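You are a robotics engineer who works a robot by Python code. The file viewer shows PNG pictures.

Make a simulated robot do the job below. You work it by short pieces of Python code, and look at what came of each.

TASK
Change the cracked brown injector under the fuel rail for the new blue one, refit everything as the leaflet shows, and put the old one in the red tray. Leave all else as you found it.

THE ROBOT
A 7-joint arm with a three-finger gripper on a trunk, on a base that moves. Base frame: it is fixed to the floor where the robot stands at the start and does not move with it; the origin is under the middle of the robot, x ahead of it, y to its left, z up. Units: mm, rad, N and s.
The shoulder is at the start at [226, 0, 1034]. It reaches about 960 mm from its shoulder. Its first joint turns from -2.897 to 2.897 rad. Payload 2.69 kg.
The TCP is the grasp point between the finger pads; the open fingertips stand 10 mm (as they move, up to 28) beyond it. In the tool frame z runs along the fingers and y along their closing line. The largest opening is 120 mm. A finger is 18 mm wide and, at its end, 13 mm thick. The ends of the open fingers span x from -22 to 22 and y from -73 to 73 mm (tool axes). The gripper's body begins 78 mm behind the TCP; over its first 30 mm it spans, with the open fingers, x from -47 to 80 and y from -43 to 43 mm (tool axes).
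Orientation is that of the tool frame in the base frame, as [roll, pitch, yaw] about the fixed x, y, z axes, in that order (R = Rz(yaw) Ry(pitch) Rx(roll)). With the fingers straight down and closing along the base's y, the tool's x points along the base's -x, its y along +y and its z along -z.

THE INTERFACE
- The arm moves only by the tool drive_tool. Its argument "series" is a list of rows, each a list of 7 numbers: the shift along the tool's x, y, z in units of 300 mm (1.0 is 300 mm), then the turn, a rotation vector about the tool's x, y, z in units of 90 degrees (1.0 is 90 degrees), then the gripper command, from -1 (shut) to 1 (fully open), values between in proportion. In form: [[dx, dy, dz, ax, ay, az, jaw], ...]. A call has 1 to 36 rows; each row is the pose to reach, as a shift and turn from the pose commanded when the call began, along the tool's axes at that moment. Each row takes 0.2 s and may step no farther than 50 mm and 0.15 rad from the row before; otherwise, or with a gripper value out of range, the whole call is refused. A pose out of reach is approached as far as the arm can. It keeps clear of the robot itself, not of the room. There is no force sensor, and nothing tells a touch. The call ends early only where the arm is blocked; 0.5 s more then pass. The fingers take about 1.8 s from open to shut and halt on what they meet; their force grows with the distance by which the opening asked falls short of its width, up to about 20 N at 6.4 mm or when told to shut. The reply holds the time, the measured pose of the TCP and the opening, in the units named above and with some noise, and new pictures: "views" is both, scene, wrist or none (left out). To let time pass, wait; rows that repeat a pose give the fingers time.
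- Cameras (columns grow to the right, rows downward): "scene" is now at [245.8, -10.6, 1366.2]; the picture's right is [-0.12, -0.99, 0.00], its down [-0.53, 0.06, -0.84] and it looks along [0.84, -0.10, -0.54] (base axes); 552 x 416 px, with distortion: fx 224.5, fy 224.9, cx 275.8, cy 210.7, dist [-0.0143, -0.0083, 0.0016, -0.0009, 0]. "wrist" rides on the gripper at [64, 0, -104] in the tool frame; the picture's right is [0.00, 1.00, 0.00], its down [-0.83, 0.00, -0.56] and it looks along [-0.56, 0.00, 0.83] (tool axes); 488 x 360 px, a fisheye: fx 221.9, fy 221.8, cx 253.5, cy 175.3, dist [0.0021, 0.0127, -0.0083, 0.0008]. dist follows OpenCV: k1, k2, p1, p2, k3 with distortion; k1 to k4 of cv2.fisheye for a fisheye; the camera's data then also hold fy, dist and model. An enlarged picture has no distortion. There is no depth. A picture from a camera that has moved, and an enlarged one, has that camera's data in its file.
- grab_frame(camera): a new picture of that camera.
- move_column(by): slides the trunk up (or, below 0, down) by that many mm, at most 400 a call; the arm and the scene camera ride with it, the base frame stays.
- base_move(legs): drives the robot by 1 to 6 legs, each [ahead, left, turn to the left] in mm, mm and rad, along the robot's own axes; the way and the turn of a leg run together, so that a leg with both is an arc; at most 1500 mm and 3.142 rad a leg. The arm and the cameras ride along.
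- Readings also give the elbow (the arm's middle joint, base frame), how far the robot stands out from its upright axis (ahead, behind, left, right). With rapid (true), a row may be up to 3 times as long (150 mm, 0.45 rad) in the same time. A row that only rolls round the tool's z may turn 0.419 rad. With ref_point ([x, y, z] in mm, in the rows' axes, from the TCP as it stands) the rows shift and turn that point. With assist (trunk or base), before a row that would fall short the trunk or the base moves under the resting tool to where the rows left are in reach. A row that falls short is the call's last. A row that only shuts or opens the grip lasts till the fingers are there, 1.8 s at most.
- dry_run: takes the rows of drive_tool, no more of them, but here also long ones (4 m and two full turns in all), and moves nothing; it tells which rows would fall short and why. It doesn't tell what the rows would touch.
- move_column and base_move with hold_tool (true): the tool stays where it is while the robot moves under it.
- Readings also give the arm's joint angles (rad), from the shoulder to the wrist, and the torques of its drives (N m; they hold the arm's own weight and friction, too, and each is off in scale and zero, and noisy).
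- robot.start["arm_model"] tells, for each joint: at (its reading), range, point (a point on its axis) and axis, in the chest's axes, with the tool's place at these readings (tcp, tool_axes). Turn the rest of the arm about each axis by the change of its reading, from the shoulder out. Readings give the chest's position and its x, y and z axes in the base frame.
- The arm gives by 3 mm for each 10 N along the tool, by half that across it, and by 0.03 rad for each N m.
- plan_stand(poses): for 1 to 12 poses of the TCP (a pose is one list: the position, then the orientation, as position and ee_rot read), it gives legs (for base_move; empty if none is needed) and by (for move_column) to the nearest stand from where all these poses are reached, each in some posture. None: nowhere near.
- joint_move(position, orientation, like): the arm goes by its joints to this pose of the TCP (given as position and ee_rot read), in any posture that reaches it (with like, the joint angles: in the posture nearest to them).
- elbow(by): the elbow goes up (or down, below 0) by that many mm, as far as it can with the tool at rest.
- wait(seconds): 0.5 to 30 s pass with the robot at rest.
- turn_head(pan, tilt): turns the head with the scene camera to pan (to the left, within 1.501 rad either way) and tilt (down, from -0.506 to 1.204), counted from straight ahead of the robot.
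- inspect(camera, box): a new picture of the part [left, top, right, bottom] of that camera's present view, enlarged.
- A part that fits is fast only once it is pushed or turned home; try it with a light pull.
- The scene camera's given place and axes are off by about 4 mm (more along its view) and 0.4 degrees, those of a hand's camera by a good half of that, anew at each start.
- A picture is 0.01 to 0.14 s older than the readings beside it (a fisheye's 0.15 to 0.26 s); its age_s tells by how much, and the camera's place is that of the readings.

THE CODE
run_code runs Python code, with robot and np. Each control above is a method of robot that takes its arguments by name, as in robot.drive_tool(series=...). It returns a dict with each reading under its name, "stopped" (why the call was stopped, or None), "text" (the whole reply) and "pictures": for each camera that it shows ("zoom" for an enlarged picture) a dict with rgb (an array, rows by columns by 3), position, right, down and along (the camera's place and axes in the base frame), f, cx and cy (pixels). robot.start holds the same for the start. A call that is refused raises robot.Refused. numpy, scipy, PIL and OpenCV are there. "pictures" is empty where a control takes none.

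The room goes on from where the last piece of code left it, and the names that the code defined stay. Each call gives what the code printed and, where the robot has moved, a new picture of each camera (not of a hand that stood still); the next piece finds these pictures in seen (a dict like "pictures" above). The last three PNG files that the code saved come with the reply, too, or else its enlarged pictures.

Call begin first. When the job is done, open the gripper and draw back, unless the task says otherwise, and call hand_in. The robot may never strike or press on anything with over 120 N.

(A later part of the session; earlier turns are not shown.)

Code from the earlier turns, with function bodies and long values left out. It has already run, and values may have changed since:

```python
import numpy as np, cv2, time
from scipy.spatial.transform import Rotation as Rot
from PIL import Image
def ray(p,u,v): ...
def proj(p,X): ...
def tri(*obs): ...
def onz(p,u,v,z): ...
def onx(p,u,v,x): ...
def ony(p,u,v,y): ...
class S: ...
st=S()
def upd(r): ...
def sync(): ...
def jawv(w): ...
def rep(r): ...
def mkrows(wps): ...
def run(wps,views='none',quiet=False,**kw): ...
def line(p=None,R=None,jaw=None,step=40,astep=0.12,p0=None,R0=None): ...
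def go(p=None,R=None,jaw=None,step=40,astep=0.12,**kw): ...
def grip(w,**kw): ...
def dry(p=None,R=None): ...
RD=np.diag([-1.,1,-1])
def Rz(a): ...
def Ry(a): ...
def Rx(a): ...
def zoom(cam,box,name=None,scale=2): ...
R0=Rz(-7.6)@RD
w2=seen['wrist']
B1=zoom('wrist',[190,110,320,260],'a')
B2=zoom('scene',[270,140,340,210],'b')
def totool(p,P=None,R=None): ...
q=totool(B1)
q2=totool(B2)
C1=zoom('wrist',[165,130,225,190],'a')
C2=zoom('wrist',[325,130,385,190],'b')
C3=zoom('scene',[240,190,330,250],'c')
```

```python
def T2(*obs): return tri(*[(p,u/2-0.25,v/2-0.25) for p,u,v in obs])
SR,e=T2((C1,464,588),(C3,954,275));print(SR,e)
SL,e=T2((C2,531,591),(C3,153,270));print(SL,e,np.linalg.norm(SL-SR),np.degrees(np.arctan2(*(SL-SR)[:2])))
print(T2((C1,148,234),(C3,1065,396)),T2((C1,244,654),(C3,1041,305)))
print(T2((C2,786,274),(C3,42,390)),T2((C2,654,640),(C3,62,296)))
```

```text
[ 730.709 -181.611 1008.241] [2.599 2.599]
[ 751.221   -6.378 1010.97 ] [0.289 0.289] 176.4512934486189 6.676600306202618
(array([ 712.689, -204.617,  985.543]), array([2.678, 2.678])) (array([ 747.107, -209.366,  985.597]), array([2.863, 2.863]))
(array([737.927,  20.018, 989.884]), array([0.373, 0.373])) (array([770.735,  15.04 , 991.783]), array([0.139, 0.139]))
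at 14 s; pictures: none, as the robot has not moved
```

```python
def wzoom_at(X,half=25,base=None):
    base=robot.grab_frame(camera='wrist')['pictures']['wrist'] if base is None else base
    u,v=proj(base,X)[0]
    c=np.array(X)-base['position']
    if c@base['along']<0.35*np.linalg.norm(c): return None
    if not(half<u<488-half and half<v<360-half): return None
    return robot.inspect(camera='wrist',box=[int(u-half),int(v-half),int(u+half),int(v+half)])['pictures']['zoom']
LM=dict(SR=SR,SL=SL,bFR=onz(w2,150,52,826),bFL=onz(w2,389,58,826),bBR=onz(w2,176,146,826),inj=onz(w2,76,72,895))
print(LM)
views=[]
def survey(p,R):
    go(p,R,jaw=1,quiet=True);r=upd(robot.wait(seconds=1.0))
    w=robot.grab_frame(camera='wrist')['pictures']['wrist']
    v=dict(cp=st.cp.copy(),cR=st.cR.copy(),p=st.p.copy(),R=st.R.copy(),w=w,z={})
    for k,X in LM.items():
        z=wzoom_at(X,30,w)
        if z is not None: v['z'][k]=z
    views.append(v)
    qc=totool(w,st.cp,st.cR);qm=totool(w)
    print(len(views)-1,list(v['z']),'cam in cmd',qc['position'],qc['along'],'in meas',qm['position'],qm['along'],r['joint angles'])
grip(120)
survey([700,-150,1060],R0)
survey([730,-60,1060],R0)
survey([735,-150,1060],Rz(90)@R0)
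survey([735,-40,1060],Rz(90)@R0)
survey([735,-40,1060],Rz(-90)@R0)
survey([735,-170,1060],Rz(-90)@R0)
survey([740,-160,1060],Rz(-180)@R0)
survey([740,-30,1060],Rz(-180)@R0)
```

```text
{'SR': array([ 730.709, -181.611, 1008.241]), 'SL': array([ 751.221,   -6.378, 1010.97 ]), 'bFR': array([ 603.164, -273.667,  826.   ]), 'bFL': array([654.204, 136.105, 826.   ]), 'bBR': array([ 785.805, -271.817,  826.   ]), 'inj': array([ 592.925, -384.051,  895.   ])}
t 15.6 p [691.1, -111.2, 1090.9] rot [-3.141, -0.002, 3.009] w 119.5 stop None | err [ 1.1 -1.2  0.9] [-0.     0.002  0.   ]
0 ['SR', 'SL', 'bFR', 'bFL', 'bBR', 'inj'] cam in cmd [  63.062    0.06  -104.3  ] [-0.554  0.001  0.833] in meas [  63.024    0.501 -103.374] [-0.555  0.001  0.832] [-0.539, 1.929, 1.237, 1.555, -1.944, -1.888, -1.004]
1 ['SR', 'SL', 'bFR', 'bFL', 'bBR', 'inj'] cam in cmd [  64.225   -1.81  -102.7  ] [-0.554  0.001  0.833] in meas [  65.418   -2.008 -102.771] [-0.556  0.002  0.831] [-0.688, 1.887, 1.21, 1.515, -1.887, -1.932, -0.81]
2 ['SR', 'SL', 'bFL'] cam in cmd [  64.542   -2.458 -104.1  ] [-0.556  0.002  0.831] in meas [  63.611   -1.872 -103.992] [-0.554  0.003  0.833] [-0.504, 2.03, 1.391, 1.412, -2.009, -1.803, -2.438]
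3 ['SL', 'bFL'] cam in cmd [  63.967   -1.473 -102.7  ] [-0.557  0.001  0.83 ] in meas [  64.765    0.071 -103.43 ] [-0.556  0.001  0.832] [-0.752, 1.99, 1.318, 1.497, -1.984, -1.833, -2.29]
4 ['SR', 'SL', 'bFR', 'bBR', 'inj'] cam in cmd [  62.956    0.78  -104.3  ] [-0.556 -0.001  0.832] in meas [  62.811   -1.389 -103.573] [-0.557  0.001  0.83 ] [-0.728, 1.909, 1.236, 1.499, -1.906, -1.913, 0.817]
5 ['SR', 'bFR', 'bBR', 'inj'] cam in cmd [  63.485    0.206 -102.9  ] [-0.554 -0.001  0.832] in meas [  64.972   -1.077 -103.669] [-0.556  0.001  0.831] [-0.433, 1.941, 1.306, 1.391, -1.906, -1.883, 0.642]
6 ['SR', 'SL', 'bFR', 'bFL', 'bBR', 'inj'] cam in cmd [  66.426    1.831 -103.3  ] [-0.56   0.004  0.828] in meas [  64.489    1.128 -104.158] [-0.557  0.003  0.831] [-0.435, 1.901, 1.26, 1.379, -1.859, -1.925, 2.224]
7 ['SR', 'SL', 'bFR', 'bFL', 'bBR', 'inj'] cam in cmd [  63.842   -0.145 -102.8  ] [-0.56   0.002  0.829] in meas [  63.031    0.011 -103.653] [-0.557  0.001  0.831] [-0.738, 1.906, 1.239, 1.484, -1.899, -1.915, 2.414]
at 41 s; pictures: scene, wrist, 097_zoom.png, 098_zoom.png, 099_zoom.png
```

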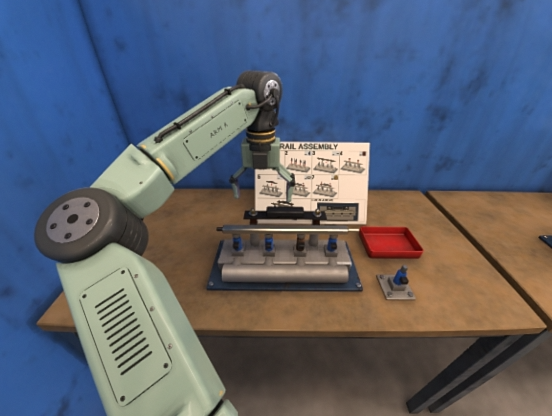

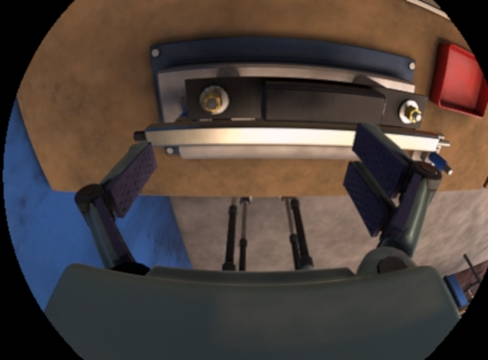

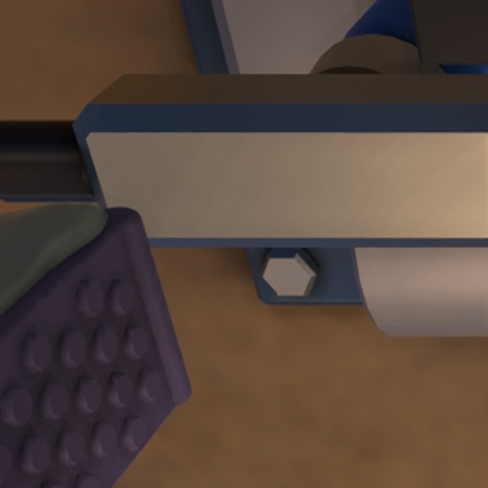

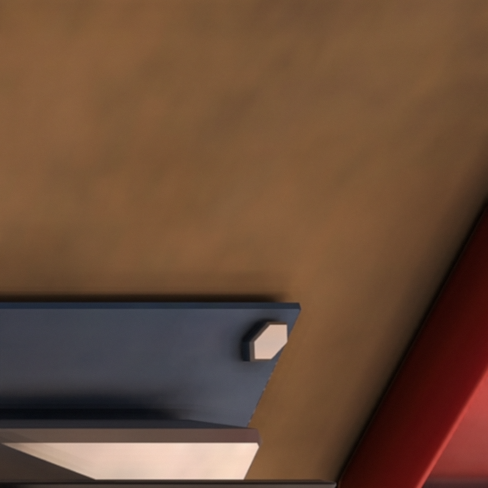

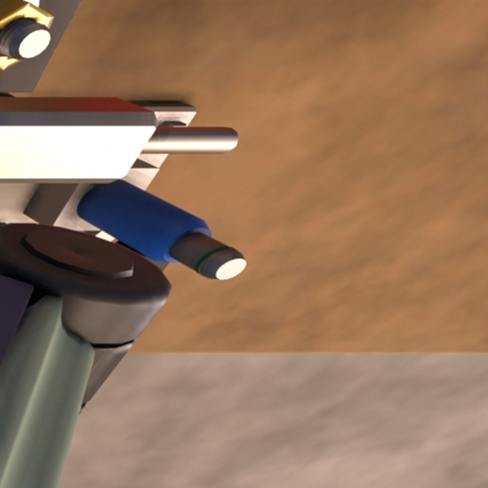

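```python
from PIL import ImageDraw
RE=Rz(-7.6)
def ortho(p,X,half=12,n=240,Rf=None):
    # top view: picture up = +x', picture left = +y'
    Rf=RE if Rf is None else Rf
    g=(np.arange(n)-(n-1)/2)*(2*half/n)
    U,V=np.meshgrid(g,g)
    P=np.array(X)+(-V.reshape(-1,1))*Rf[:,0]+(-U.reshape(-1,1))*Rf[:,1]
    uv=proj(p,P).astype(np.float32).reshape(n,n,2)
    return cv2.remap(np.ascontiguousarray(p['rgb']),uv[...,0],uv[...,1],cv2.INTER_CUBIC)
def ortho_pt(X,u,v,half=12,n=240,Rf=None):
    Rf=RE if Rf is None else Rf
    s=2*half/n
    return np.array(X)-(v-(n-1)/2)*s*Rf[:,0]-(u-(n-1)/2)*s*Rf[:,1]
def montage(ims,labels,cols,name):
    n=ims[0].shape[0];m=ims[0].shape[1];rows=-(-len(ims)//cols)
    M=Image.new('RGB',(cols*m,rows*n));d=ImageDraw.Draw(M)
    for i,(im,l) in enumerate(zip(ims,labels)):
        M.paste(Image.fromarray(im),((i%cols)*m,(i//cols)*n));d.text(((i%cols)*m+3,(i//cols)*n+3),l,fill=(0,255,0))
    M.save(name+'.png')
for nm,ks in (('a',['SR','SL']),('b',['bFR','bFL']),('c',['bBR','inj'])):
    ims=[];lb=[]
    for k in ks:
        for i,v in enumerate(views):
            ims.append(ortho(v['z'][k],LM[k],12 if k[0]=='S' else 24) if k in v['z'] else np.zeros((240,240,3),np.uint8));lb.append(f'{k} {i}')
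    montage(ims,lb,4,nm)
```

```text
at 41 s; pictures: a.png, b.png, c.png
```

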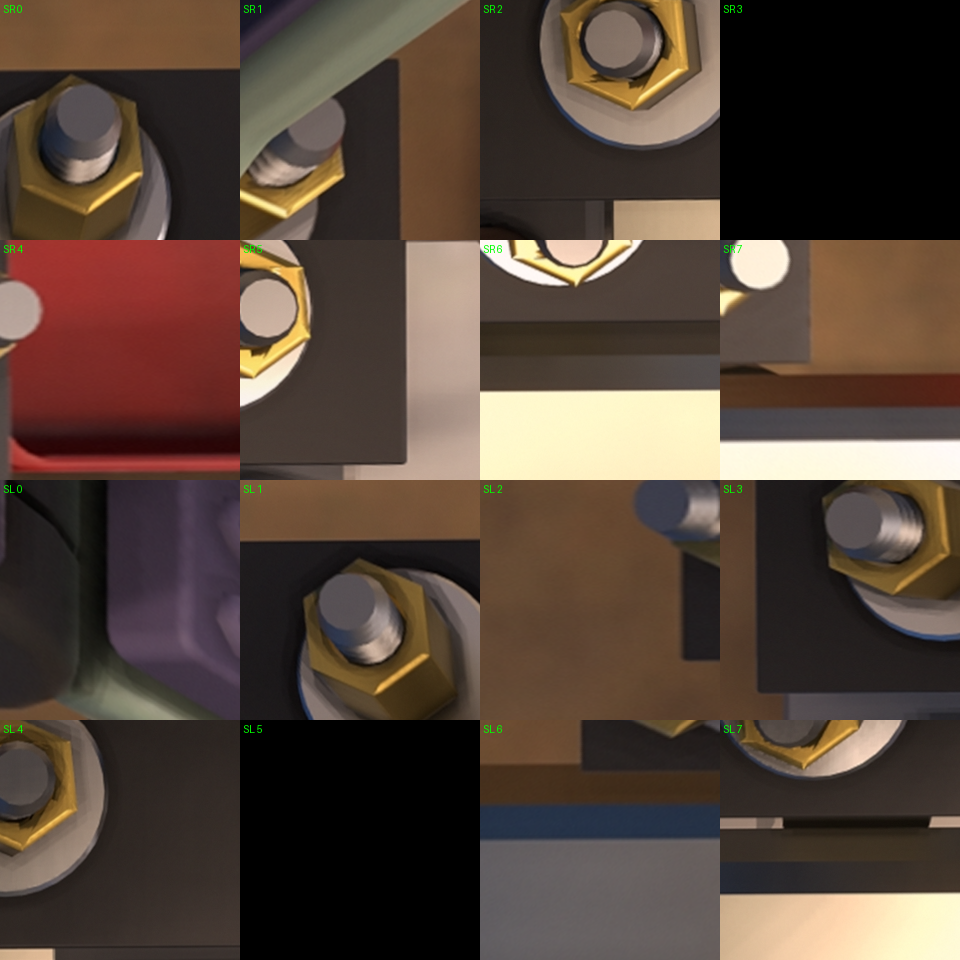

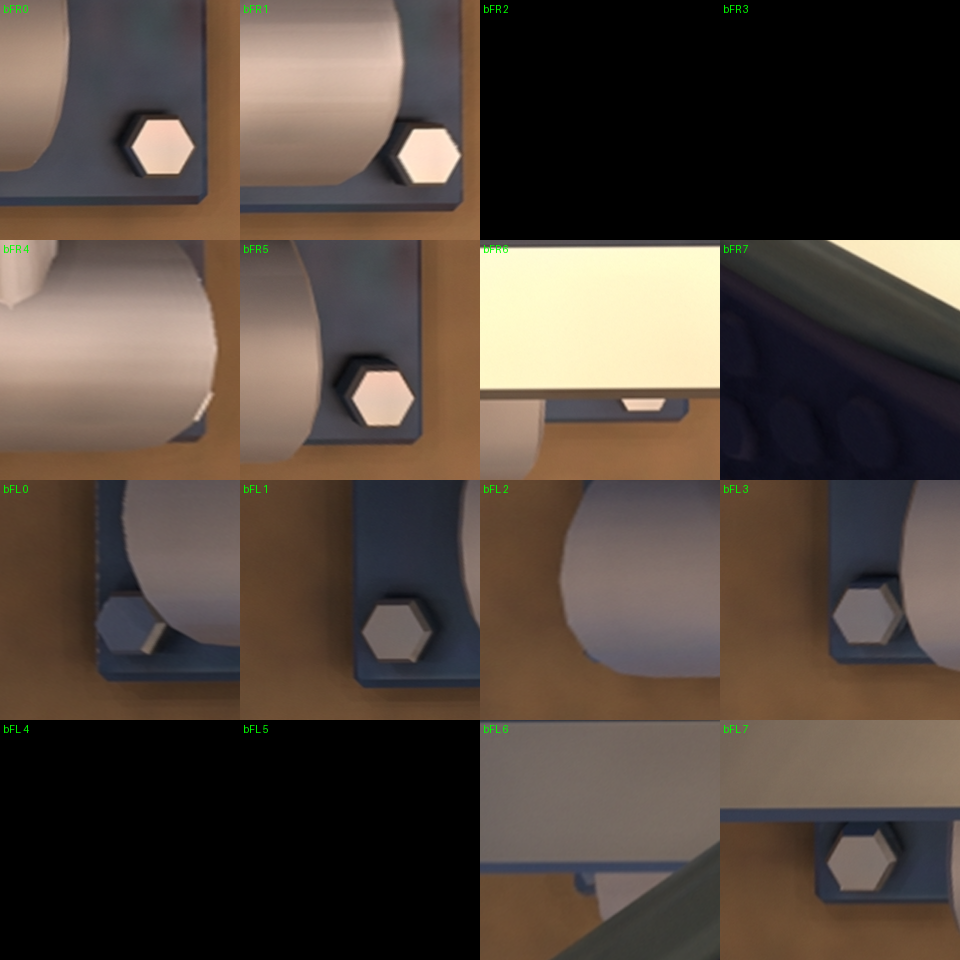

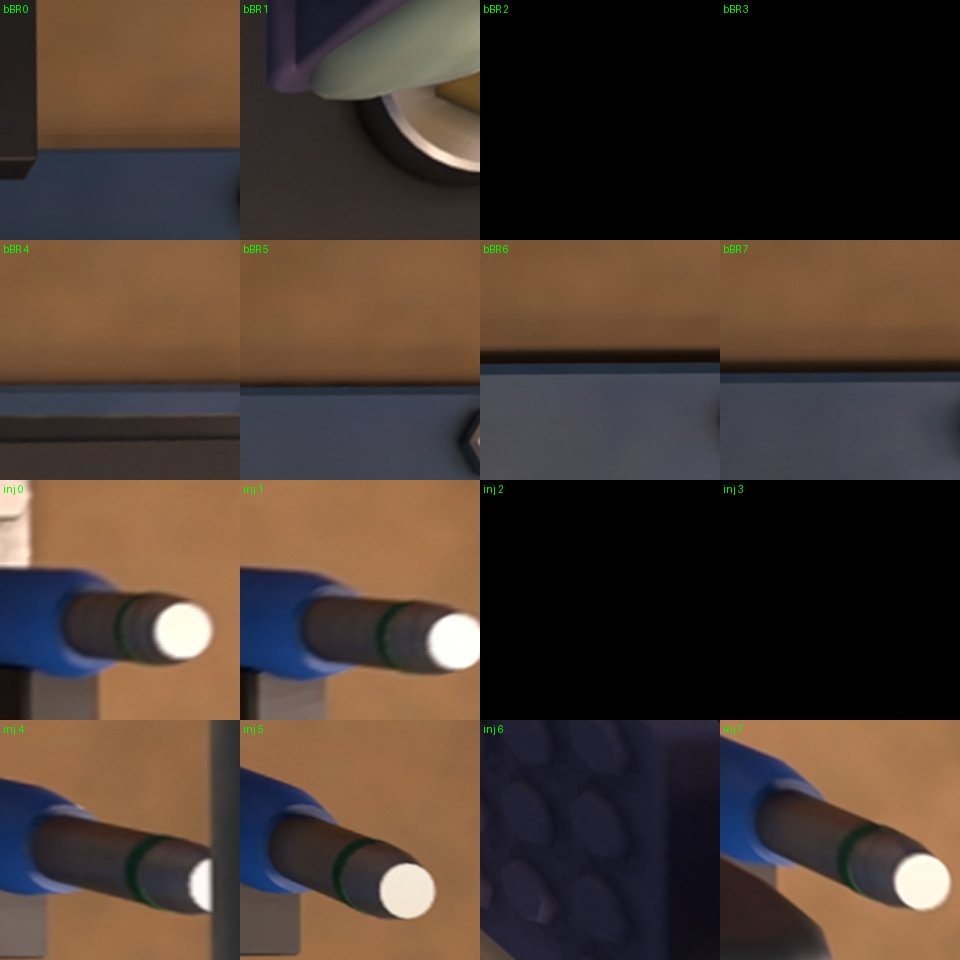

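```python
from scipy.optimize import least_squares
obs=[]
def addobs(k,i,u,v,half):
    X=ortho_pt(LM[k],u%240 if u>=0 else u,v%240 if v>=0 else v,half)
    obs.append((k,i,proj(views[i]['z'][k],X)[0]))
for k,i,u,v in [('SR',0,86,112),('SR',1,316,124),('SR',2,612,40),('SR',4,13,309),('SR',5,267,308),('SR',7,760,261),('SL',1,347,601),('SL',2,662,504),('SL',3,853,520),('SL',4,21,781)]: addobs(k,i,u,v,12)
for k,i,u,v in [('bFR',0,162.5,146.5),('bFR',1,429,155.5),('bFR',5,382.5,398),('bFL',0,126,624),('bFL',1,393,632),('bFL',3,864,616),('bFL',7,858,862),('inj',0,183,631),('inj',1,455,641),('inj',5,407,891),('inj',7,922,882)]: addobs(k,i,u,v,24)
CAMT=np.array([64,0,-104.]);CAMR=np.array([[0,1,0],[-0.8305,0,-0.557],[-0.557,0,0.8305]]).T
def camR(p): return np.stack([p['right'],p['down'],p['along']],1)
def setcam(p,pos,Rc):
    q=dict(p);q['position']=pos;q['right'],q['down'],q['along']=Rc.T;return q
def BA(src='cam',sp=0.3,sr=0.001,verbose=True):
    ks=sorted({o[0] for o in obs});nv=len(views)
    def base(i):
        v=views[i]
        if src=='cam':
            Rc=Rot.from_matrix(camR(v['w'])).as_matrix();return np.array(v['w']['position']),Rc
        P,R=(v['p'],v['R']) if src=='meas' else (v['cp'],v['cR'])
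        return P+R@CAMT,R@Rot.from_matrix(CAMR).as_matrix()
    B=[base(i) for i in range(nv)]
    def f(x):
        dt,dr=x[:3],x[3:6];X=x[6:6+3*len(ks)].reshape(-1,3);N=x[6+3*len(ks):].reshape(-1,6);res=[]
        for k,i,uv in obs:
            pos,Rc=B[i];q=setcam(views[i]['z'][k],pos+Rc@dt+N[i,:3],Rot.from_rotvec(N[i,3:]).as_matrix()@Rc@Rot.from_rotvec(dr).as_matrix())
            res+=list((proj(q,X[ks.index(k)])[0]-uv)/0.7)
        return np.r_[res,(N[:,:3]/sp).ravel(),(N[:,3:]/sr).ravel(),dt/3,dr/0.006]
    x0=np.r_[np.zeros(6),np.concatenate([LM[k] for k in ks]),np.zeros(6*nv)]
    s=least_squares(f,x0,x_scale='jac');x=s.x
    cov=np.linalg.inv(s.jac.T@s.jac)
    X=dict(zip(ks,x[6:6+3*len(ks)].reshape(-1,3)))
    if verbose:
        print(src,'cost',s.cost*2,'n',2*len(obs),'dt tool',CAMR@x[:3],'dr',x[3:6],'sd',np.sqrt(np.diag(cov))[:6]);print(X)
        print('rms px',np.sqrt(np.mean(s.fun[:2*len(obs)]**2))*0.7,'pose rms',x[6+3*len(ks):].reshape(-1,6).std(0))
    return x[:3],x[3:6],X
for src in('cam','meas','cmd'): out=BA(src)
```

```text
cam cost 40.28129522529877 n 42 dt tool [-4.084  0.533 -0.173] dr [ 0.     0.005 -0.005] sd [0.225 1.677 2.496 0.001 0.001 0.002]
{'SL': array([ 758.744,   -1.882, 1005.891]), 'SR': array([ 737.747, -178.602, 1005.531]), 'bFL': array([651.154, 124.066, 840.505]), 'bFR': array([ 603.569, -275.065,  841.344]), 'inj': array([ 594.022, -380.277,  911.241])}
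rms px 0.3113984843568647 pose rms [0.257 0.275 0.23  0.001 0.    0.001]
meas cost 27.05460361981757 n 42 dt tool [-2.961  0.225 -0.209] dr [ 0.001  0.001 -0.003] sd [0.227 1.681 2.493 0.001 0.001 0.002]
{'SL': array([ 760.482,   -0.468, 1004.015]), 'SR': array([ 737.418, -179.79 , 1003.711]), 'bFL': array([652.173, 128.404, 836.014]), 'bFR': array([ 600.393, -276.384,  837.559]), 'inj': array([ 589.568, -383.38 ,  907.997])}
rms px 0.2786393136610086 pose rms [0.173 0.197 0.111 0.001 0.    0.001]
cmd cost 46.21800243113398 n 42 dt tool [-3.858  0.224  0.   ] dr [ 0.002  0.003 -0.005] sd [0.226 1.681 2.495 0.001 0.001 0.002]
{'SL': array([ 758.909,   -1.22 , 1005.621]), 'SR': array([ 736.959, -178.533, 1005.426]), 'bFL': array([651.606, 126.476, 837.779]), 'bFR': array([ 602.367, -274.292,  841.707]), 'inj': array([ 592.055, -379.862,  911.264])}
rms px 0.39921989943530134 pose rms [0.208 0.189 0.257 0.001 0.001 0.001]
at 41 s; pictures: none, as the robot has not moved
```

```python
from scipy.ndimage import map_coordinates, gaussian_filter
from scipy.optimize import minimize
dt,dr,X=BA('meas',verbose=False)
LM.update(X)
LM['bBR']=LM['bFR']+RE@[166,0,0];LM['bBL']=LM['bFL']+RE@[166,0,0]
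CAL=dict(dt=dt,dr=dr)
def fixcam(p,P,R):
    Rc=R@Rot.from_matrix(CAMR).as_matrix()
    return setcam(p,P+R@CAMT+Rc@CAL['dt'],Rc@Rot.from_rotvec(CAL['dr']).as_matrix())
_old=wzoom_at
def survey(p,R):
    go(p,R,jaw=1,quiet=True);r=upd(robot.wait(seconds=1.0))
    w=robot.grab_frame(camera='wrist')['pictures']['wrist']
    v=dict(cp=st.cp.copy(),cR=st.cR.copy(),p=st.p.copy(),R=st.R.copy(),w=w,z={})
    for k,X in LM.items():
        z=wzoom_at(X,30,fixcam(w,st.p,st.R))
        if z is not None: v['z'][k]=z
    views.append(v);print(len(views)-1,list(v['z']),st.p-st.cp,r['joint angles'])
survey([770,-110,1070],Rz(-180)@R0)
survey([720,-100,1070],Rz(-7.6)@Rx(20)@Rz(-120)@RD)
survey([720,-100,1070],Rz(-7.6)@Rx(-20)@Rz(-60)@RD)
survey([700,-90,1070],Rz(-7.6)@Ry(-25)@RD)
survey([680,-170,1060],Rz(-7.6)@Ry(-35)@RD)
survey([700,-20,1060],Rz(-7.6)@Ry(-35)@RD)
survey([690,-100,1070],Rz(-7.6)@Rx(-20)@Rz(20)@RD)
survey([690,-100,1070],Rz(-7.6)@Rx(20)@Rz(-20)@RD)
survey([700,-90,1070],R0)
```

```text
8 ['SR', 'SL', 'bFR', 'bFL', 'bBR', 'inj', 'bBL'] [ 0.5 -1.3 -0.6] [-0.499, 1.946, 1.311, 1.285, -1.876, -1.911, 2.384]
9 ['SR', 'bFR', 'bFL', 'bBR', 'inj'] [ 0.6  0.4 -0.3] [-0.494, 2.143, 1.485, 1.484, -1.911, -1.965, 1.239]
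10 ['SR', 'bFR', 'bBR', 'inj'] [ 0.4  0.4 -0.5] [-0.789, 1.909, 1.239, 1.539, -2.175, -1.648, 0.265]
11 ['SR', 'SL', 'bBR', 'bBL'] [0.8 0.  0. ] [-0.887, 1.932, 1.108, 1.962, -1.714, -1.613, -1.04]
12 ['SR', 'SL', 'bBR', 'bBL'] [ 0.4 -0.2 -0.6] [-0.726, 1.93, 1.129, 2.105, -1.517, -1.597, -1.316]
13 ['SR', 'SL', 'bBR', 'bBL'] [ 2.  -1.7  1.2] [-1.089, 1.766, 1.021, 2.142, -1.534, -1.574, -0.97]
14 ['SR', 'SL', 'bFL', 'bBR', 'bBL'] [0.4 0.6 0.5] [-0.778, 1.766, 1.073, 1.644, -2.063, -1.77, -1.272]
15 ['SR', 'SL', 'bFR', 'bBR', 'bBL'] [0.2 0.7 0. ] [-0.545, 2.101, 1.386, 1.597, -1.913, -2.009, -0.604]
16 ['SR', 'SL', 'bFR', 'bFL', 'bBR', 'inj', 'bBL'] [1.3 0.2 1. ] [-0.707, 2.007, 1.267, 1.588, -2.03, -1.838, -0.878]
at 66 s; pictures: scene, wrist, 170_zoom.png, 171_zoom.png, 172_zoom.png
```

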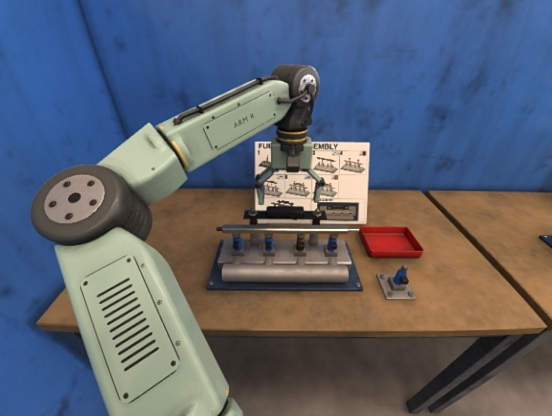

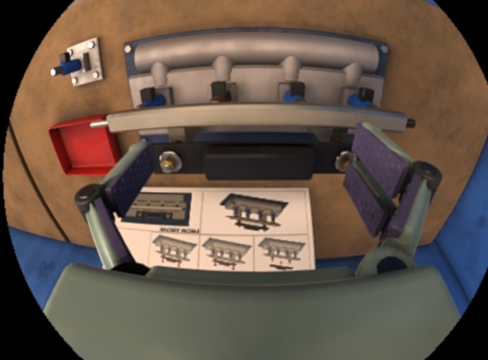

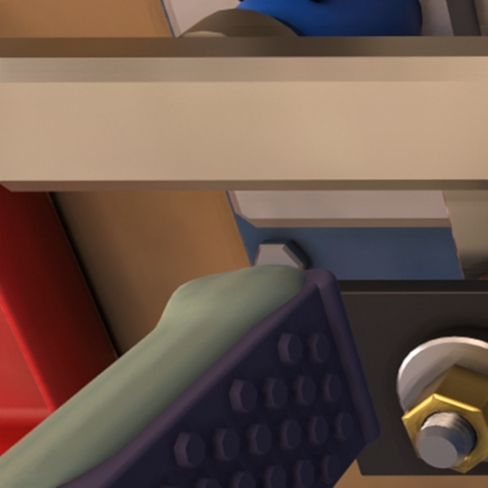

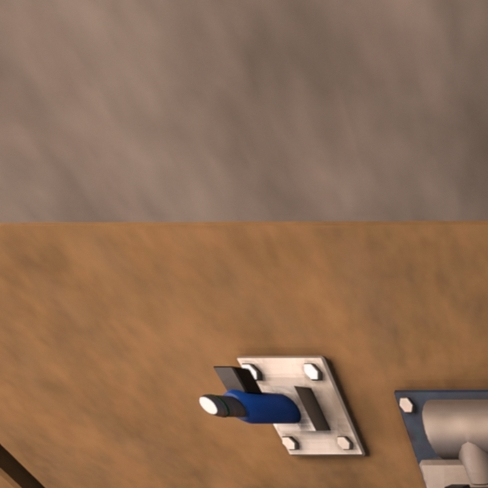

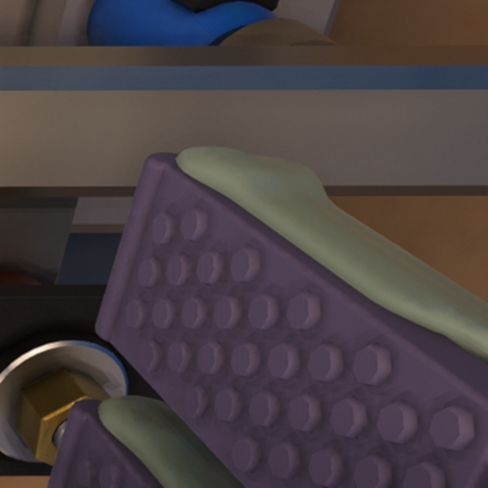

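```python
def circ(r,n=48,a0=0,a1=360):
    a=np.radians(np.linspace(a0,a1,n,endpoint=(a1-a0<360)));N=np.stack([np.cos(a),np.sin(a)],1);return N*r,N
def hexa(af,ang=0,m=8):
    P=[];N=[]
    for k in range(6):
        a=np.radians(ang+60*k);nn=np.array([np.cos(a),np.sin(a)]);t=np.array([-nn[1],nn[0]])
        for s in np.linspace(-0.4,0.4,m): P.append(nn*af/2+t*s*af/np.sqrt(3));N.append(nn)
    return np.array(P),np.array(N)
def fitshape(p,X,shape,rng=3.0,half=12,n=240,sig=1.2,Rf=None):
    # shape in (x',y') mm
    im=ortho(p,X,half,n,Rf);g=np.sqrt(im.astype(float)+8);s=2*half/n
    gu=np.stack([gaussian_filter(g[...,c],sig,order=(0,1)) for c in range(3)],-1)
    gv=np.stack([gaussian_filter(g[...,c],sig,order=(1,0)) for c in range(3)],-1)
    P,N=shape;c0=(n-1)/2
    def sc(D):
        D=np.atleast_2d(D);u=c0-(P[None,:,1]+D[:,1:2])/s;v=c0-(P[None,:,0]+D[:,0:1])/s
        t=0
        for c in range(3):
            t=t+(map_coordinates(gu[...,c],[v,u],order=1)*N[:,1]+map_coordinates(gv[...,c],[v,u],order=1)*N[:,0])**2
        return (t**0.25).mean(1)
    gg=np.arange(-rng,rng+1e-6,s*1.5);D=np.array(np.meshgrid(gg,gg)).reshape(2,-1).T
    S_=sc(D);d=D[S_.argmax()]
    o=minimize(lambda d:-sc(d)[0],d,method='Nelder-Mead',options=dict(initial_simplex=[d,d+[s,0],d+[0,s]],xatol=0.005,fatol=1e-5));d=o.x
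    im=im.copy()
    for q in P: cv2.circle(im,(int(round(c0-(q[1]+d[1])/s)),int(round(c0-(q[0]+d[0])/s))),1,(255,0,0),-1)
    Rf=RE if Rf is None else Rf
    return np.array(X)+Rf@[d[0],d[1],0],-o.fun,im
SH=dict(SR=circ(2.85),SL=circ(2.85),inj=circ(5.4),bFR=hexa(10.9),bFL=hexa(10.9),bBR=hexa(10.9),bBL=hexa(10.9))
cand={}
def cands(ks,name):
    ims=[];lb=[]
    for k in ks:
        for i,v in enumerate(views):
            if k in v['z']:
                q=fixcam(v['z'][k],v['p'],v['R']);h=8 if k[0]=='S' else 14
                Y,s_,im=fitshape(q,LM[k],SH[k],rng=3.5 if k[0]=='S' else 6,half=h,n=160)
                cand[k,i]=proj(q,Y)[0];ims.append(im);lb.append(f'{k} {i} {s_:.2f}')
    montage(ims,lb,7,name)
cands(['SR','SL'],'a');cands(['bFR','bFL','inj'],'b');cands(['bBR','bBL'],'c')
```

```text
at 66 s; pictures: a.png, b.png, c.png
```

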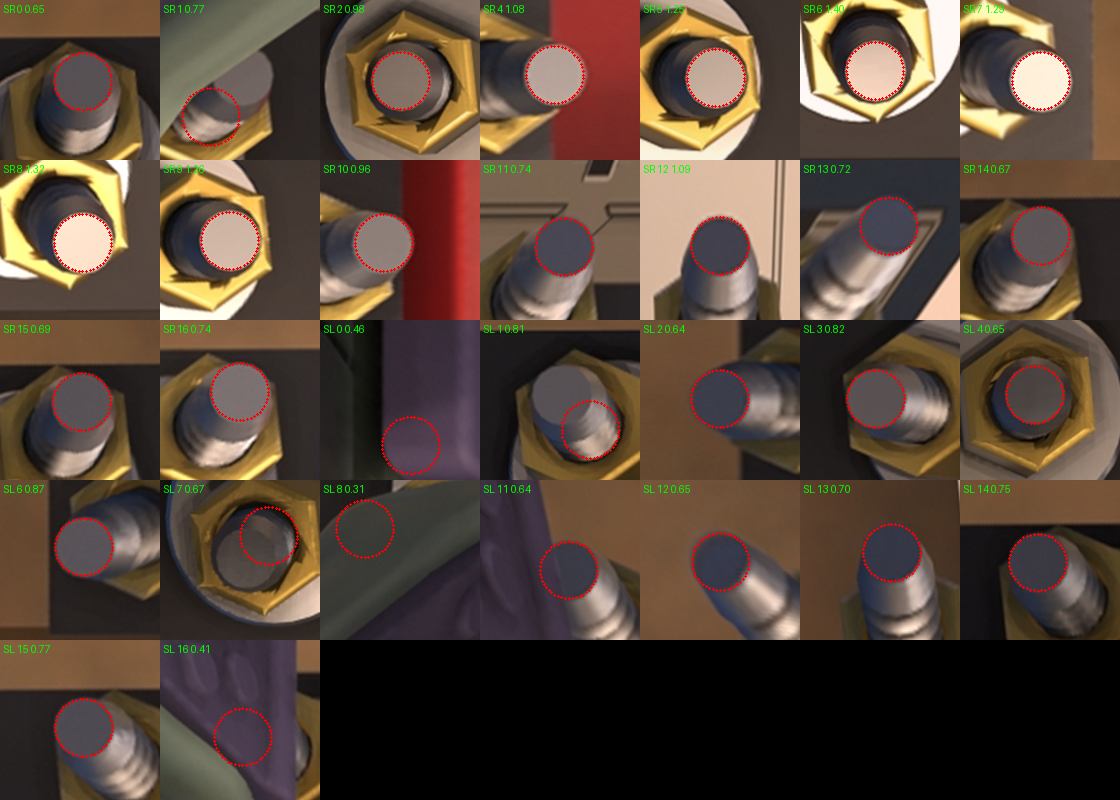

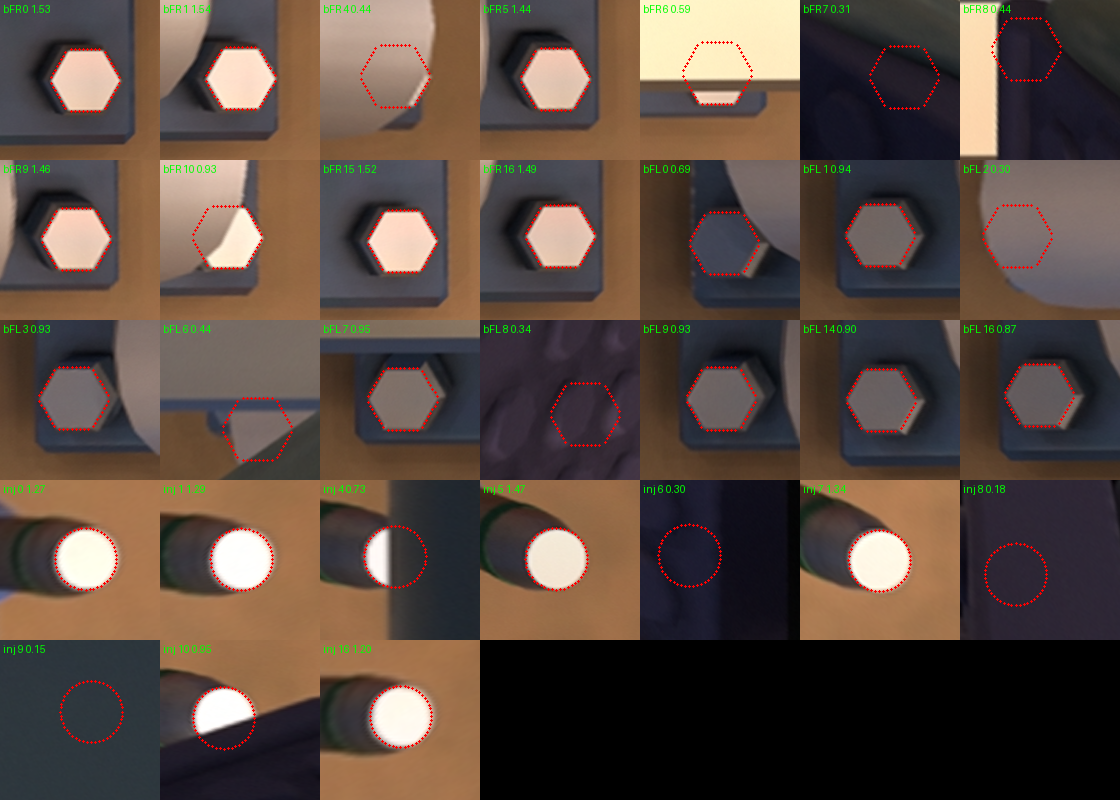

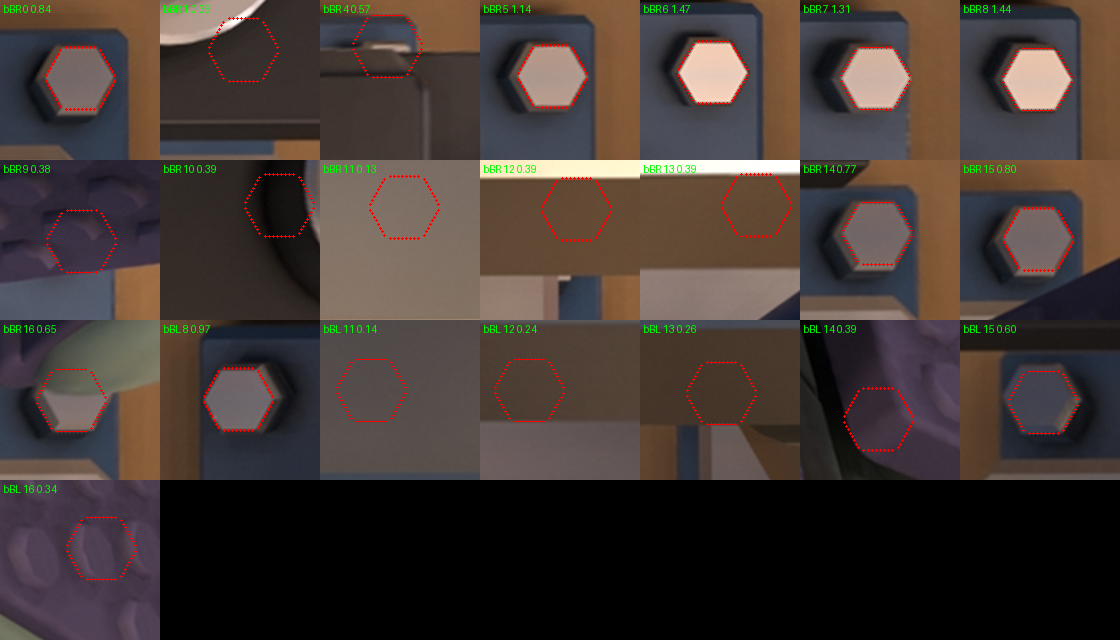

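```python
good=dict(SR=[0,2,4,5,6,7,8,9,10,11,12,13,14,15,16],SL=[2,3,4,6,11,12,13,14,15],bFR=[0,1,5,9,15,16],bFL=[0,1,3,7,9,14,16],inj=[0,1,5,7,10,16],bBR=[0,5,6,7,8,14,15],bBL=[8,15])
old=[o for o in obs if (o[0],o[1]) in(('SR',1),('SL',1))]
obs=old+[(k,i,cand[k,i]) for k in good for i in good[k]]
for src in('cam','meas','cmd'): out=BA(src,sp=0.5,sr=0.0015)
D=[]
for v in views:
    Rc=Rot.from_matrix(camR(v['w'])).as_matrix()@Rot.from_matrix(CAMR).as_matrix().T
    pc=v['w']['position']-Rc@CAMT
    D.append(np.r_[pc-v['cp'],v['p']-v['cp'],pc-v['p'],1000*Rot.from_matrix(Rc@v['cR'].T).as_rotvec(),1000*Rot.from_matrix(v['R']@v['cR'].T).as_rotvec()])
D=np.array(D);print(np.round(D,1));print(D.std(0))
```

```text
cam cost 82.7063765035561 n 108 dt tool [-3.61   0.409  0.87 ] dr [ 0.     0.003 -0.002] sd [0.197 0.341 0.588 0.001 0.001 0.001]
{'SL': array([ 759.722,   -1.692, 1004.145]), 'SR': array([ 737.786, -179.261, 1004.124]), 'bBL': array([814.984, 104.248, 838.608]), 'bBR': array([ 766.241, -296.141,  838.938]), 'bFL': array([652.146, 125.014, 838.575]), 'bFR': array([ 602.795, -275.429,  839.523]), 'inj': array([ 592.645, -381.171,  909.434])}
rms px 0.23016943307419635 pose rms [0.503 0.696 0.304 0.001 0.001 0.001]
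meas cost 49.49041752403355 n 108 dt tool [-3.325  0.271 -0.256] dr [ 0.002  0.002 -0.003] sd [0.198 0.342 0.59  0.001 0.001 0.001]
{'SL': array([ 760.595,   -0.655, 1004.099]), 'SR': array([ 737.499, -179.618, 1004.026]), 'bBL': array([817.089, 105.978, 836.597]), 'bBR': array([ 765.518, -297.571,  837.719]), 'bFL': array([652.629, 127.691, 836.953]), 'bFR': array([ 600.813, -275.917,  838.337]), 'inj': array([ 590.029, -382.622,  908.6  ])}
rms px 0.19968371705584448 pose rms [0.403 0.341 0.308 0.001 0.001 0.001]
cmd cost 51.56163275737642 n 108 dt tool [-3.686  0.129  1.343] dr [ 0.001  0.004 -0.006] sd [0.197 0.341 0.588 0.001 0.001 0.001]
{'SL': array([ 759.231,   -0.816, 1003.563]), 'SR': array([ 737.152, -178.785, 1003.612]), 'bBL': array([815.901, 106.062, 836.239]), 'bBR': array([ 766.009, -296.112,  838.167]), 'bFL': array([651.504, 126.448, 836.588]), 'bFR': array([ 602.162, -275.222,  838.813]), 'inj': array([ 591.789, -381.272,  908.648])}
rms px 0.2500684739571398 pose rms [0.215 0.307 0.362 0.001 0.001 0.001]
[[ 0.5  0.1  0.  -0.3 -0.4  0.8  0.8  0.5 -0.8 -0.9  4.3  4.8 -0.3  2.1  1.1]
 [-0.8 -1.6 -1.5  1.   0.  -0.2 -1.8 -1.6 -1.3 -1.3  3.9  4.7  0.9  1.9 -1.9]
 [ 2.1 -0.9  0.   0.6 -0.7  0.3  1.5 -0.2 -0.3 -0.9  0.9  3.1  3.1  0.2 -2.6]
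 [ 1.4 -0.1 -1.3  1.6  0.8 -0.6 -0.2 -0.9 -0.7  0.3  0.2  1.5  2.2  1.3 -1.6]
 [ 0.5 -0.9  0.2  1.9  0.1  0.6 -1.4 -1.  -0.4  2.2  3.3  3.5  2.2  1.3 -2.1]
 [ 0.  -0.2 -1.3  0.8 -1.4 -0.9 -0.8  1.2 -0.4  3.8  2.2  2.   2.2  1.3 -2.1]
 [ 1.7 -2.5 -0.4  1.4 -1.  -0.6  0.3 -1.5  0.2  0.2  3.9  6.5 -0.1  4.   0.6]
 [-0.5 -0.  -1.   0.4  0.  -0.6 -0.9 -0.  -0.4  2.2  3.2  6.3 -0.1  4.   0.6]
 [ 0.8  0.4 -1.   0.5 -1.3 -0.6  0.3  1.7 -0.4  1.  -0.6  7.8 -0.2  3.1  1.6]
 [ 0.4 -1.5 -0.2  0.6  0.4 -0.3 -0.2 -1.9  0.1  3.9  0.8  2.5  0.4  1.6 -1.7]
 [ 0.7 -0.5  0.4  0.4  0.4 -0.5  0.3 -0.9  0.9 -0.8 -0.9  5.3 -1.2 -3.   0.6]
 [ 1.7 -1.   0.3  0.8  0.   0.   0.9 -1.   0.3 -4.7  3.8  6.  -3.7  3.9 -0.9]
 [ 2.3 -0.2 -0.4  0.4 -0.2 -0.6  1.9  0.   0.2 -1.1  4.6  6.5  1.8  3.7  1. ]
 [ 0.1 -2.6  1.7  2.  -1.7  1.2 -1.9 -0.9  0.5 -1.5  5.   6.2 -0.2  1.9  3.7]
 [ 1.4 -0.8 -0.1  0.4  0.6  0.5  1.  -1.4 -0.6  0.9  5.   3.1  0.6  1.9  0.6]
 [ 0.  -0.5 -0.3  0.2  0.7  0.  -0.2 -1.2 -0.3  1.8  3.1  7.3 -0.1  2.   1.7]
 [ 1.6  0.6  0.4  1.3  0.2  1.   0.3  0.4 -0.6  1.8  0.   3.8  0.6 -0.1 -0.9]]
[0.871 0.892 0.779 0.609 0.742 0.63  1.047 0.994 0.525 2.101 1.964 1.869 1.532 1.711 1.705]
at 66 s; pictures: none, as the robot has not moved
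```

```python
def blend(cp,cR,p,R,a=0.5):
    return cp+(p-cp)*a, Rot.from_rotvec(Rot.from_matrix(R@cR.T).as_rotvec()*a).as_matrix()@cR
for v in views:
    v['p0'],v['R0']=v.get('p0',v['p']),v.get('R0',v['R'])
for a in (0.3,0.7,0.5):
    for v in views: v['p'],v['R']=blend(v['cp'],v['cR'],v['p0'],v['R0'],a)
    dt,dr,X=BA('meas',sp=0.35,sr=0.001)
CAL=dict(dt=dt,dr=dr);LM.update(X)
print(np.degrees(np.arctan2(*(LM['SL']-LM['SR'])[:2])),np.linalg.norm(LM['SL']-LM['SR']),np.degrees(np.arctan2(*(LM['bFL']-LM['bFR'])[:2])),np.degrees(np.arctan2(*(LM['bBL']-LM['bBR'])[:2])))
def pose():
    if np.linalg.norm(st.p-st.cp)<3: return blend(st.cp,st.cR,st.p,st.R)
    return st.p,st.R
def tcam(p): return fixcam(p,np.zeros(3),np.eye(3))
q=tcam(B1)
for n,(u,v),x in [('th tip near',(390,135),9),('th tip far',(395,275),-9),('th base near',(335,372),9),('th base far',(345,555),-9),('n tip near',(555,10),22),('n tip far',(548,165),4),('n base near',(617,208),22),('n base far',(600,425),4),('f tip near',(548,252),-4),('f tip far',(540,390),-22),('f base near',(590,512),-4),('f base far',(580,675),-22)]:
    print(n,onx(q,u/2,v/2,x))
F1=zoom('wrist',[85,130,175,220],'a');F2=zoom('wrist',[330,115,430,245],'b')
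```

```text
meas cost 56.146247463528375 n 108 dt tool [-3.589  0.151  0.871] dr [ 0.002  0.004 -0.005] sd [0.151 0.253 0.427 0.001 0.001 0.001]
{'SL': array([ 759.592,   -0.764, 1003.671]), 'SR': array([ 737.271, -179.049, 1003.666]), 'bBL': array([816.335, 106.287, 836.045]), 'bBR': array([ 765.931, -296.616,  837.872]), 'bFL': array([651.694, 127.006, 836.263]), 'bFR': array([ 601.733, -275.562,  838.503]), 'inj': array([ 591.162, -381.993,  908.341])}
rms px 0.2951733403414245 pose rms [0.182 0.219 0.251 0.    0.    0.001]
meas cost 57.77021988205732 n 108 dt tool [-3.449  0.227  0.258] dr [ 0.002  0.003 -0.004] sd [0.151 0.254 0.427 0.001 0.001 0.001]
{'SL': array([ 760.166,   -0.708, 1003.888]), 'SR': array([ 737.402, -179.369, 1003.834]), 'bBL': array([816.798, 106.212, 836.195]), 'bBR': array([ 765.694, -297.145,  837.773]), 'bFL': array([652.223, 127.443, 836.531]), 'bFR': array([ 601.18 , -275.794,  838.32 ]), 'inj': array([ 590.447, -382.451,  908.338])}
rms px 0.27095939206384 pose rms [0.275 0.239 0.235 0.001 0.    0.001]
meas cost 51.28950417668179 n 108 dt tool [-3.52   0.189  0.566] dr [ 0.002  0.003 -0.005] sd [0.151 0.253 0.427 0.001 0.001 0.001]
{'SL': array([ 759.879,   -0.736, 1003.779]), 'SR': array([ 737.336, -179.208, 1003.75 ]), 'bBL': array([816.566, 106.249, 836.121]), 'bBR': array([ 765.813, -296.88 ,  837.823]), 'bFL': array([651.958, 127.223, 836.398]), 'bFR': array([ 601.457, -275.677,  838.412]), 'inj': array([ 590.805, -382.221,  908.339])}
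rms px 0.27529227661336925 pose rms [0.217 0.213 0.229 0.001 0.    0.001]
7.198825745142811 179.88994822490525 7.144404032006961 7.175725322496364
th tip near [ 9.    -8.312 25.279]
th tip far [-9.    -8.525 29.349]
th base near [  9.     -9.865 -20.247]
th base far [ -9.    -10.101 -19.265]
n tip near [22.     7.824 24.306]
n tip far [ 4.     8.022 29.646]
n base near [ 22.      9.874 -20.018]
n base far [  4.      9.775 -19.574]
f tip near [-4.     8.106 25.215]
f tip far [-22.      7.861  26.143]
f base near [ -4.      9.415 -19.922]
f base far [-22.      9.522 -19.538]
at 66 s; pictures: a.png, b.png
```

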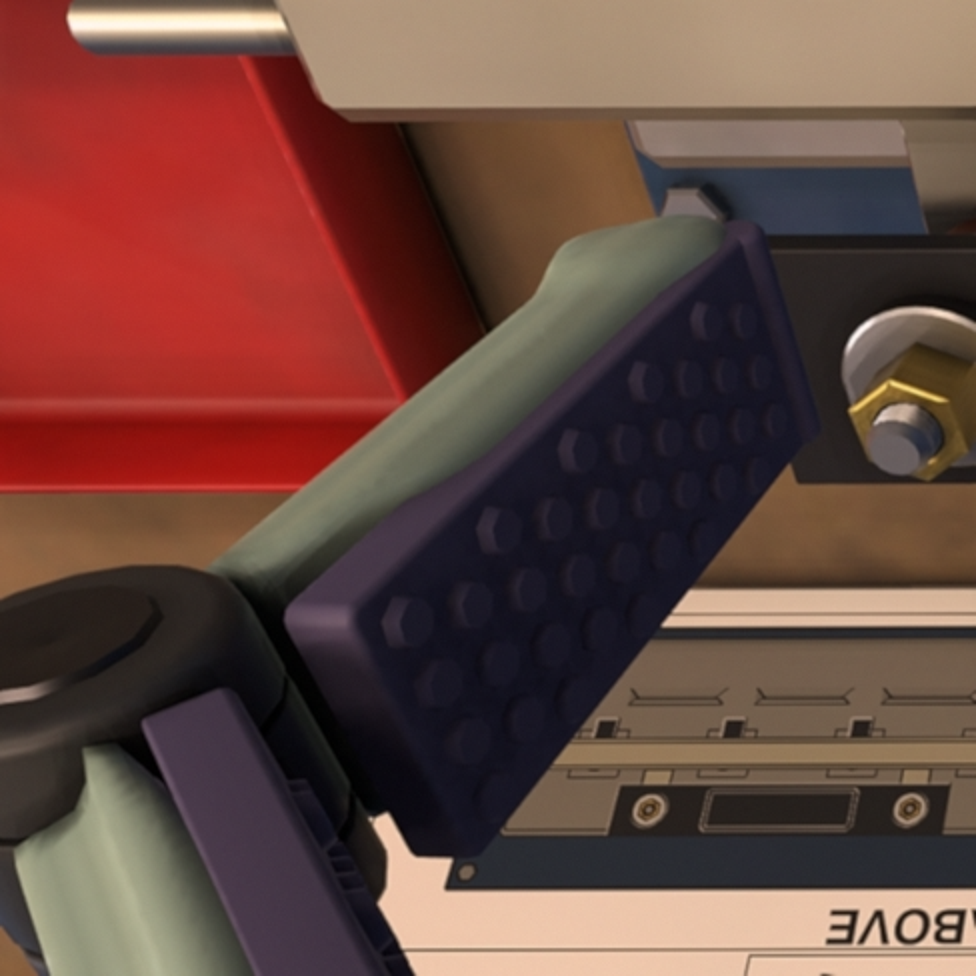

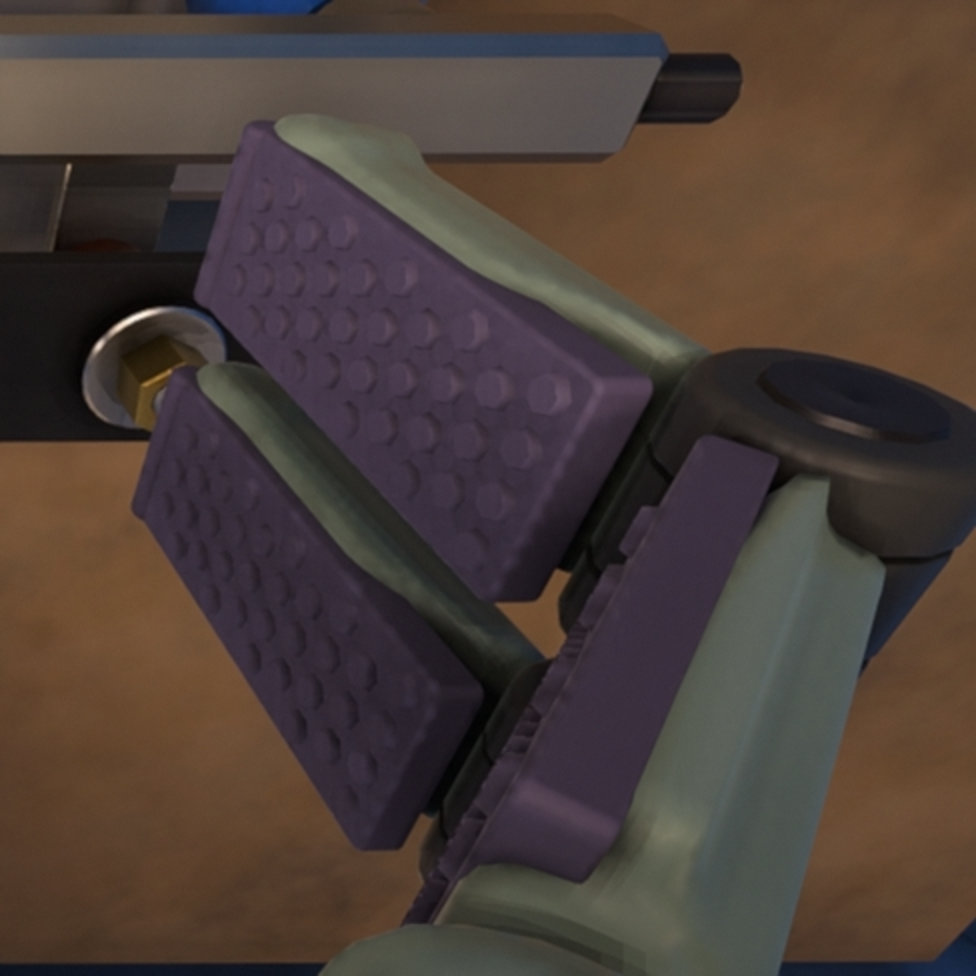

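```python
RE=Rz(-7.18);O=(LM['SL']+LM['SR'])/2;O[2]=0
def E(x,y,z): return O+RE@np.array([x,y,z],float)
def toE(X): return RE.T@(np.array(X)-O)
R0=RE@RD
print({k:toE(v) for k,v in LM.items()})
def wz(X,half=30,name=None,scale=2,fix=True):
    w=robot.grab_frame(camera='wrist')['pictures']['wrist'];P,R=pose()
    u,v=proj(fixcam(w,P,R),X)[0]
    hu,hv=(half,half) if np.isscalar(half) else half
    z=zoom('wrist',[max(0,u-hu),max(0,v-hv),min(488,u+hu),min(360,v+hv)],name,scale)
    z=fixcam(z,P,R);z['P']=P.copy();z['R']=R.copy();return z
def settle(t=0.7): return upd(robot.wait(seconds=t))
def grid(p,X,Rf,half=30,n=900,name='a',step=5,lab=None):
    # rectified view on the plane through X spanned by Rf[:,0] (up) and Rf[:,1] (left); labelled in engine coordinates
    im=Image.fromarray(ortho(p,X,half,n,Rf));d=ImageDraw.Draw(im,'RGBA');s=2*half/n;c0=(n-1)/2
    a0=(np.array(X)-O)@Rf[:,0];b0=(np.array(X)-O)@Rf[:,1]
    if lab is not None: a0,b0=lab
    for a in np.arange(np.ceil((a0-half)/step)*step,a0+half,step):
        v=c0-(a-a0)/s;d.line([(0,v),(n,v)],fill=(0,255,0,70));d.text((2,v-11),f'{a:g}',fill=(0,255,0,255))
    for b in np.arange(np.ceil((b0-half)/step)*step,b0+half,step):
        u=c0-(b-b0)/s;d.line([(u,0),(u,n)],fill=(0,255,0,70));d.text((u+2,2),f'{b:g}',fill=(0,255,0,255))
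    if name: im.save(name+'.png')
    return np.array(im)
RF_FRONT=np.stack([[0,0,1],RE[:,1],-RE[:,0]],1)
go(E(-90,-90,1060),RE@Ry(-40)@RD);go(E(-90,-90,1020));settle()
G1=wz(E(0,-90,975),45)
grid(G1,E(0,-90,975),RF_FRONT,40,name='a')
G2=wz(E(-40,-45,930),70,'b')
```

```text
{'SR': array([  -0.03 ,  -89.945, 1003.75 ]), 'SL': array([   0.03 ,   89.945, 1003.779]), 'bFR': array([-122.785, -202.641,  838.412]), 'bFL': array([-123.038,  203.413,  836.398]), 'bBR': array([  42.931, -203.135,  837.823]), 'inj': array([-120.038, -309.68 ,  908.339]), 'bBL': array([ 42.9  , 203.176, 836.121])}
t 67.6 p [648.2, -168.1, 1060.1] rot [-3.141, 0.699, 3.018] w 119.5 stop None | err [ 0.1 -0.1  0.1] [-0.001 -0.001  0.001]
t 68.3 p [650.1, -168.4, 1019.7] rot [-3.141, 0.698, 3.016] w 119.5 stop None | err [ 2.  -0.4 -0.3] [-0.     0.    -0.001]
at 69 s; pictures: scene, wrist, a.png, b.png
```

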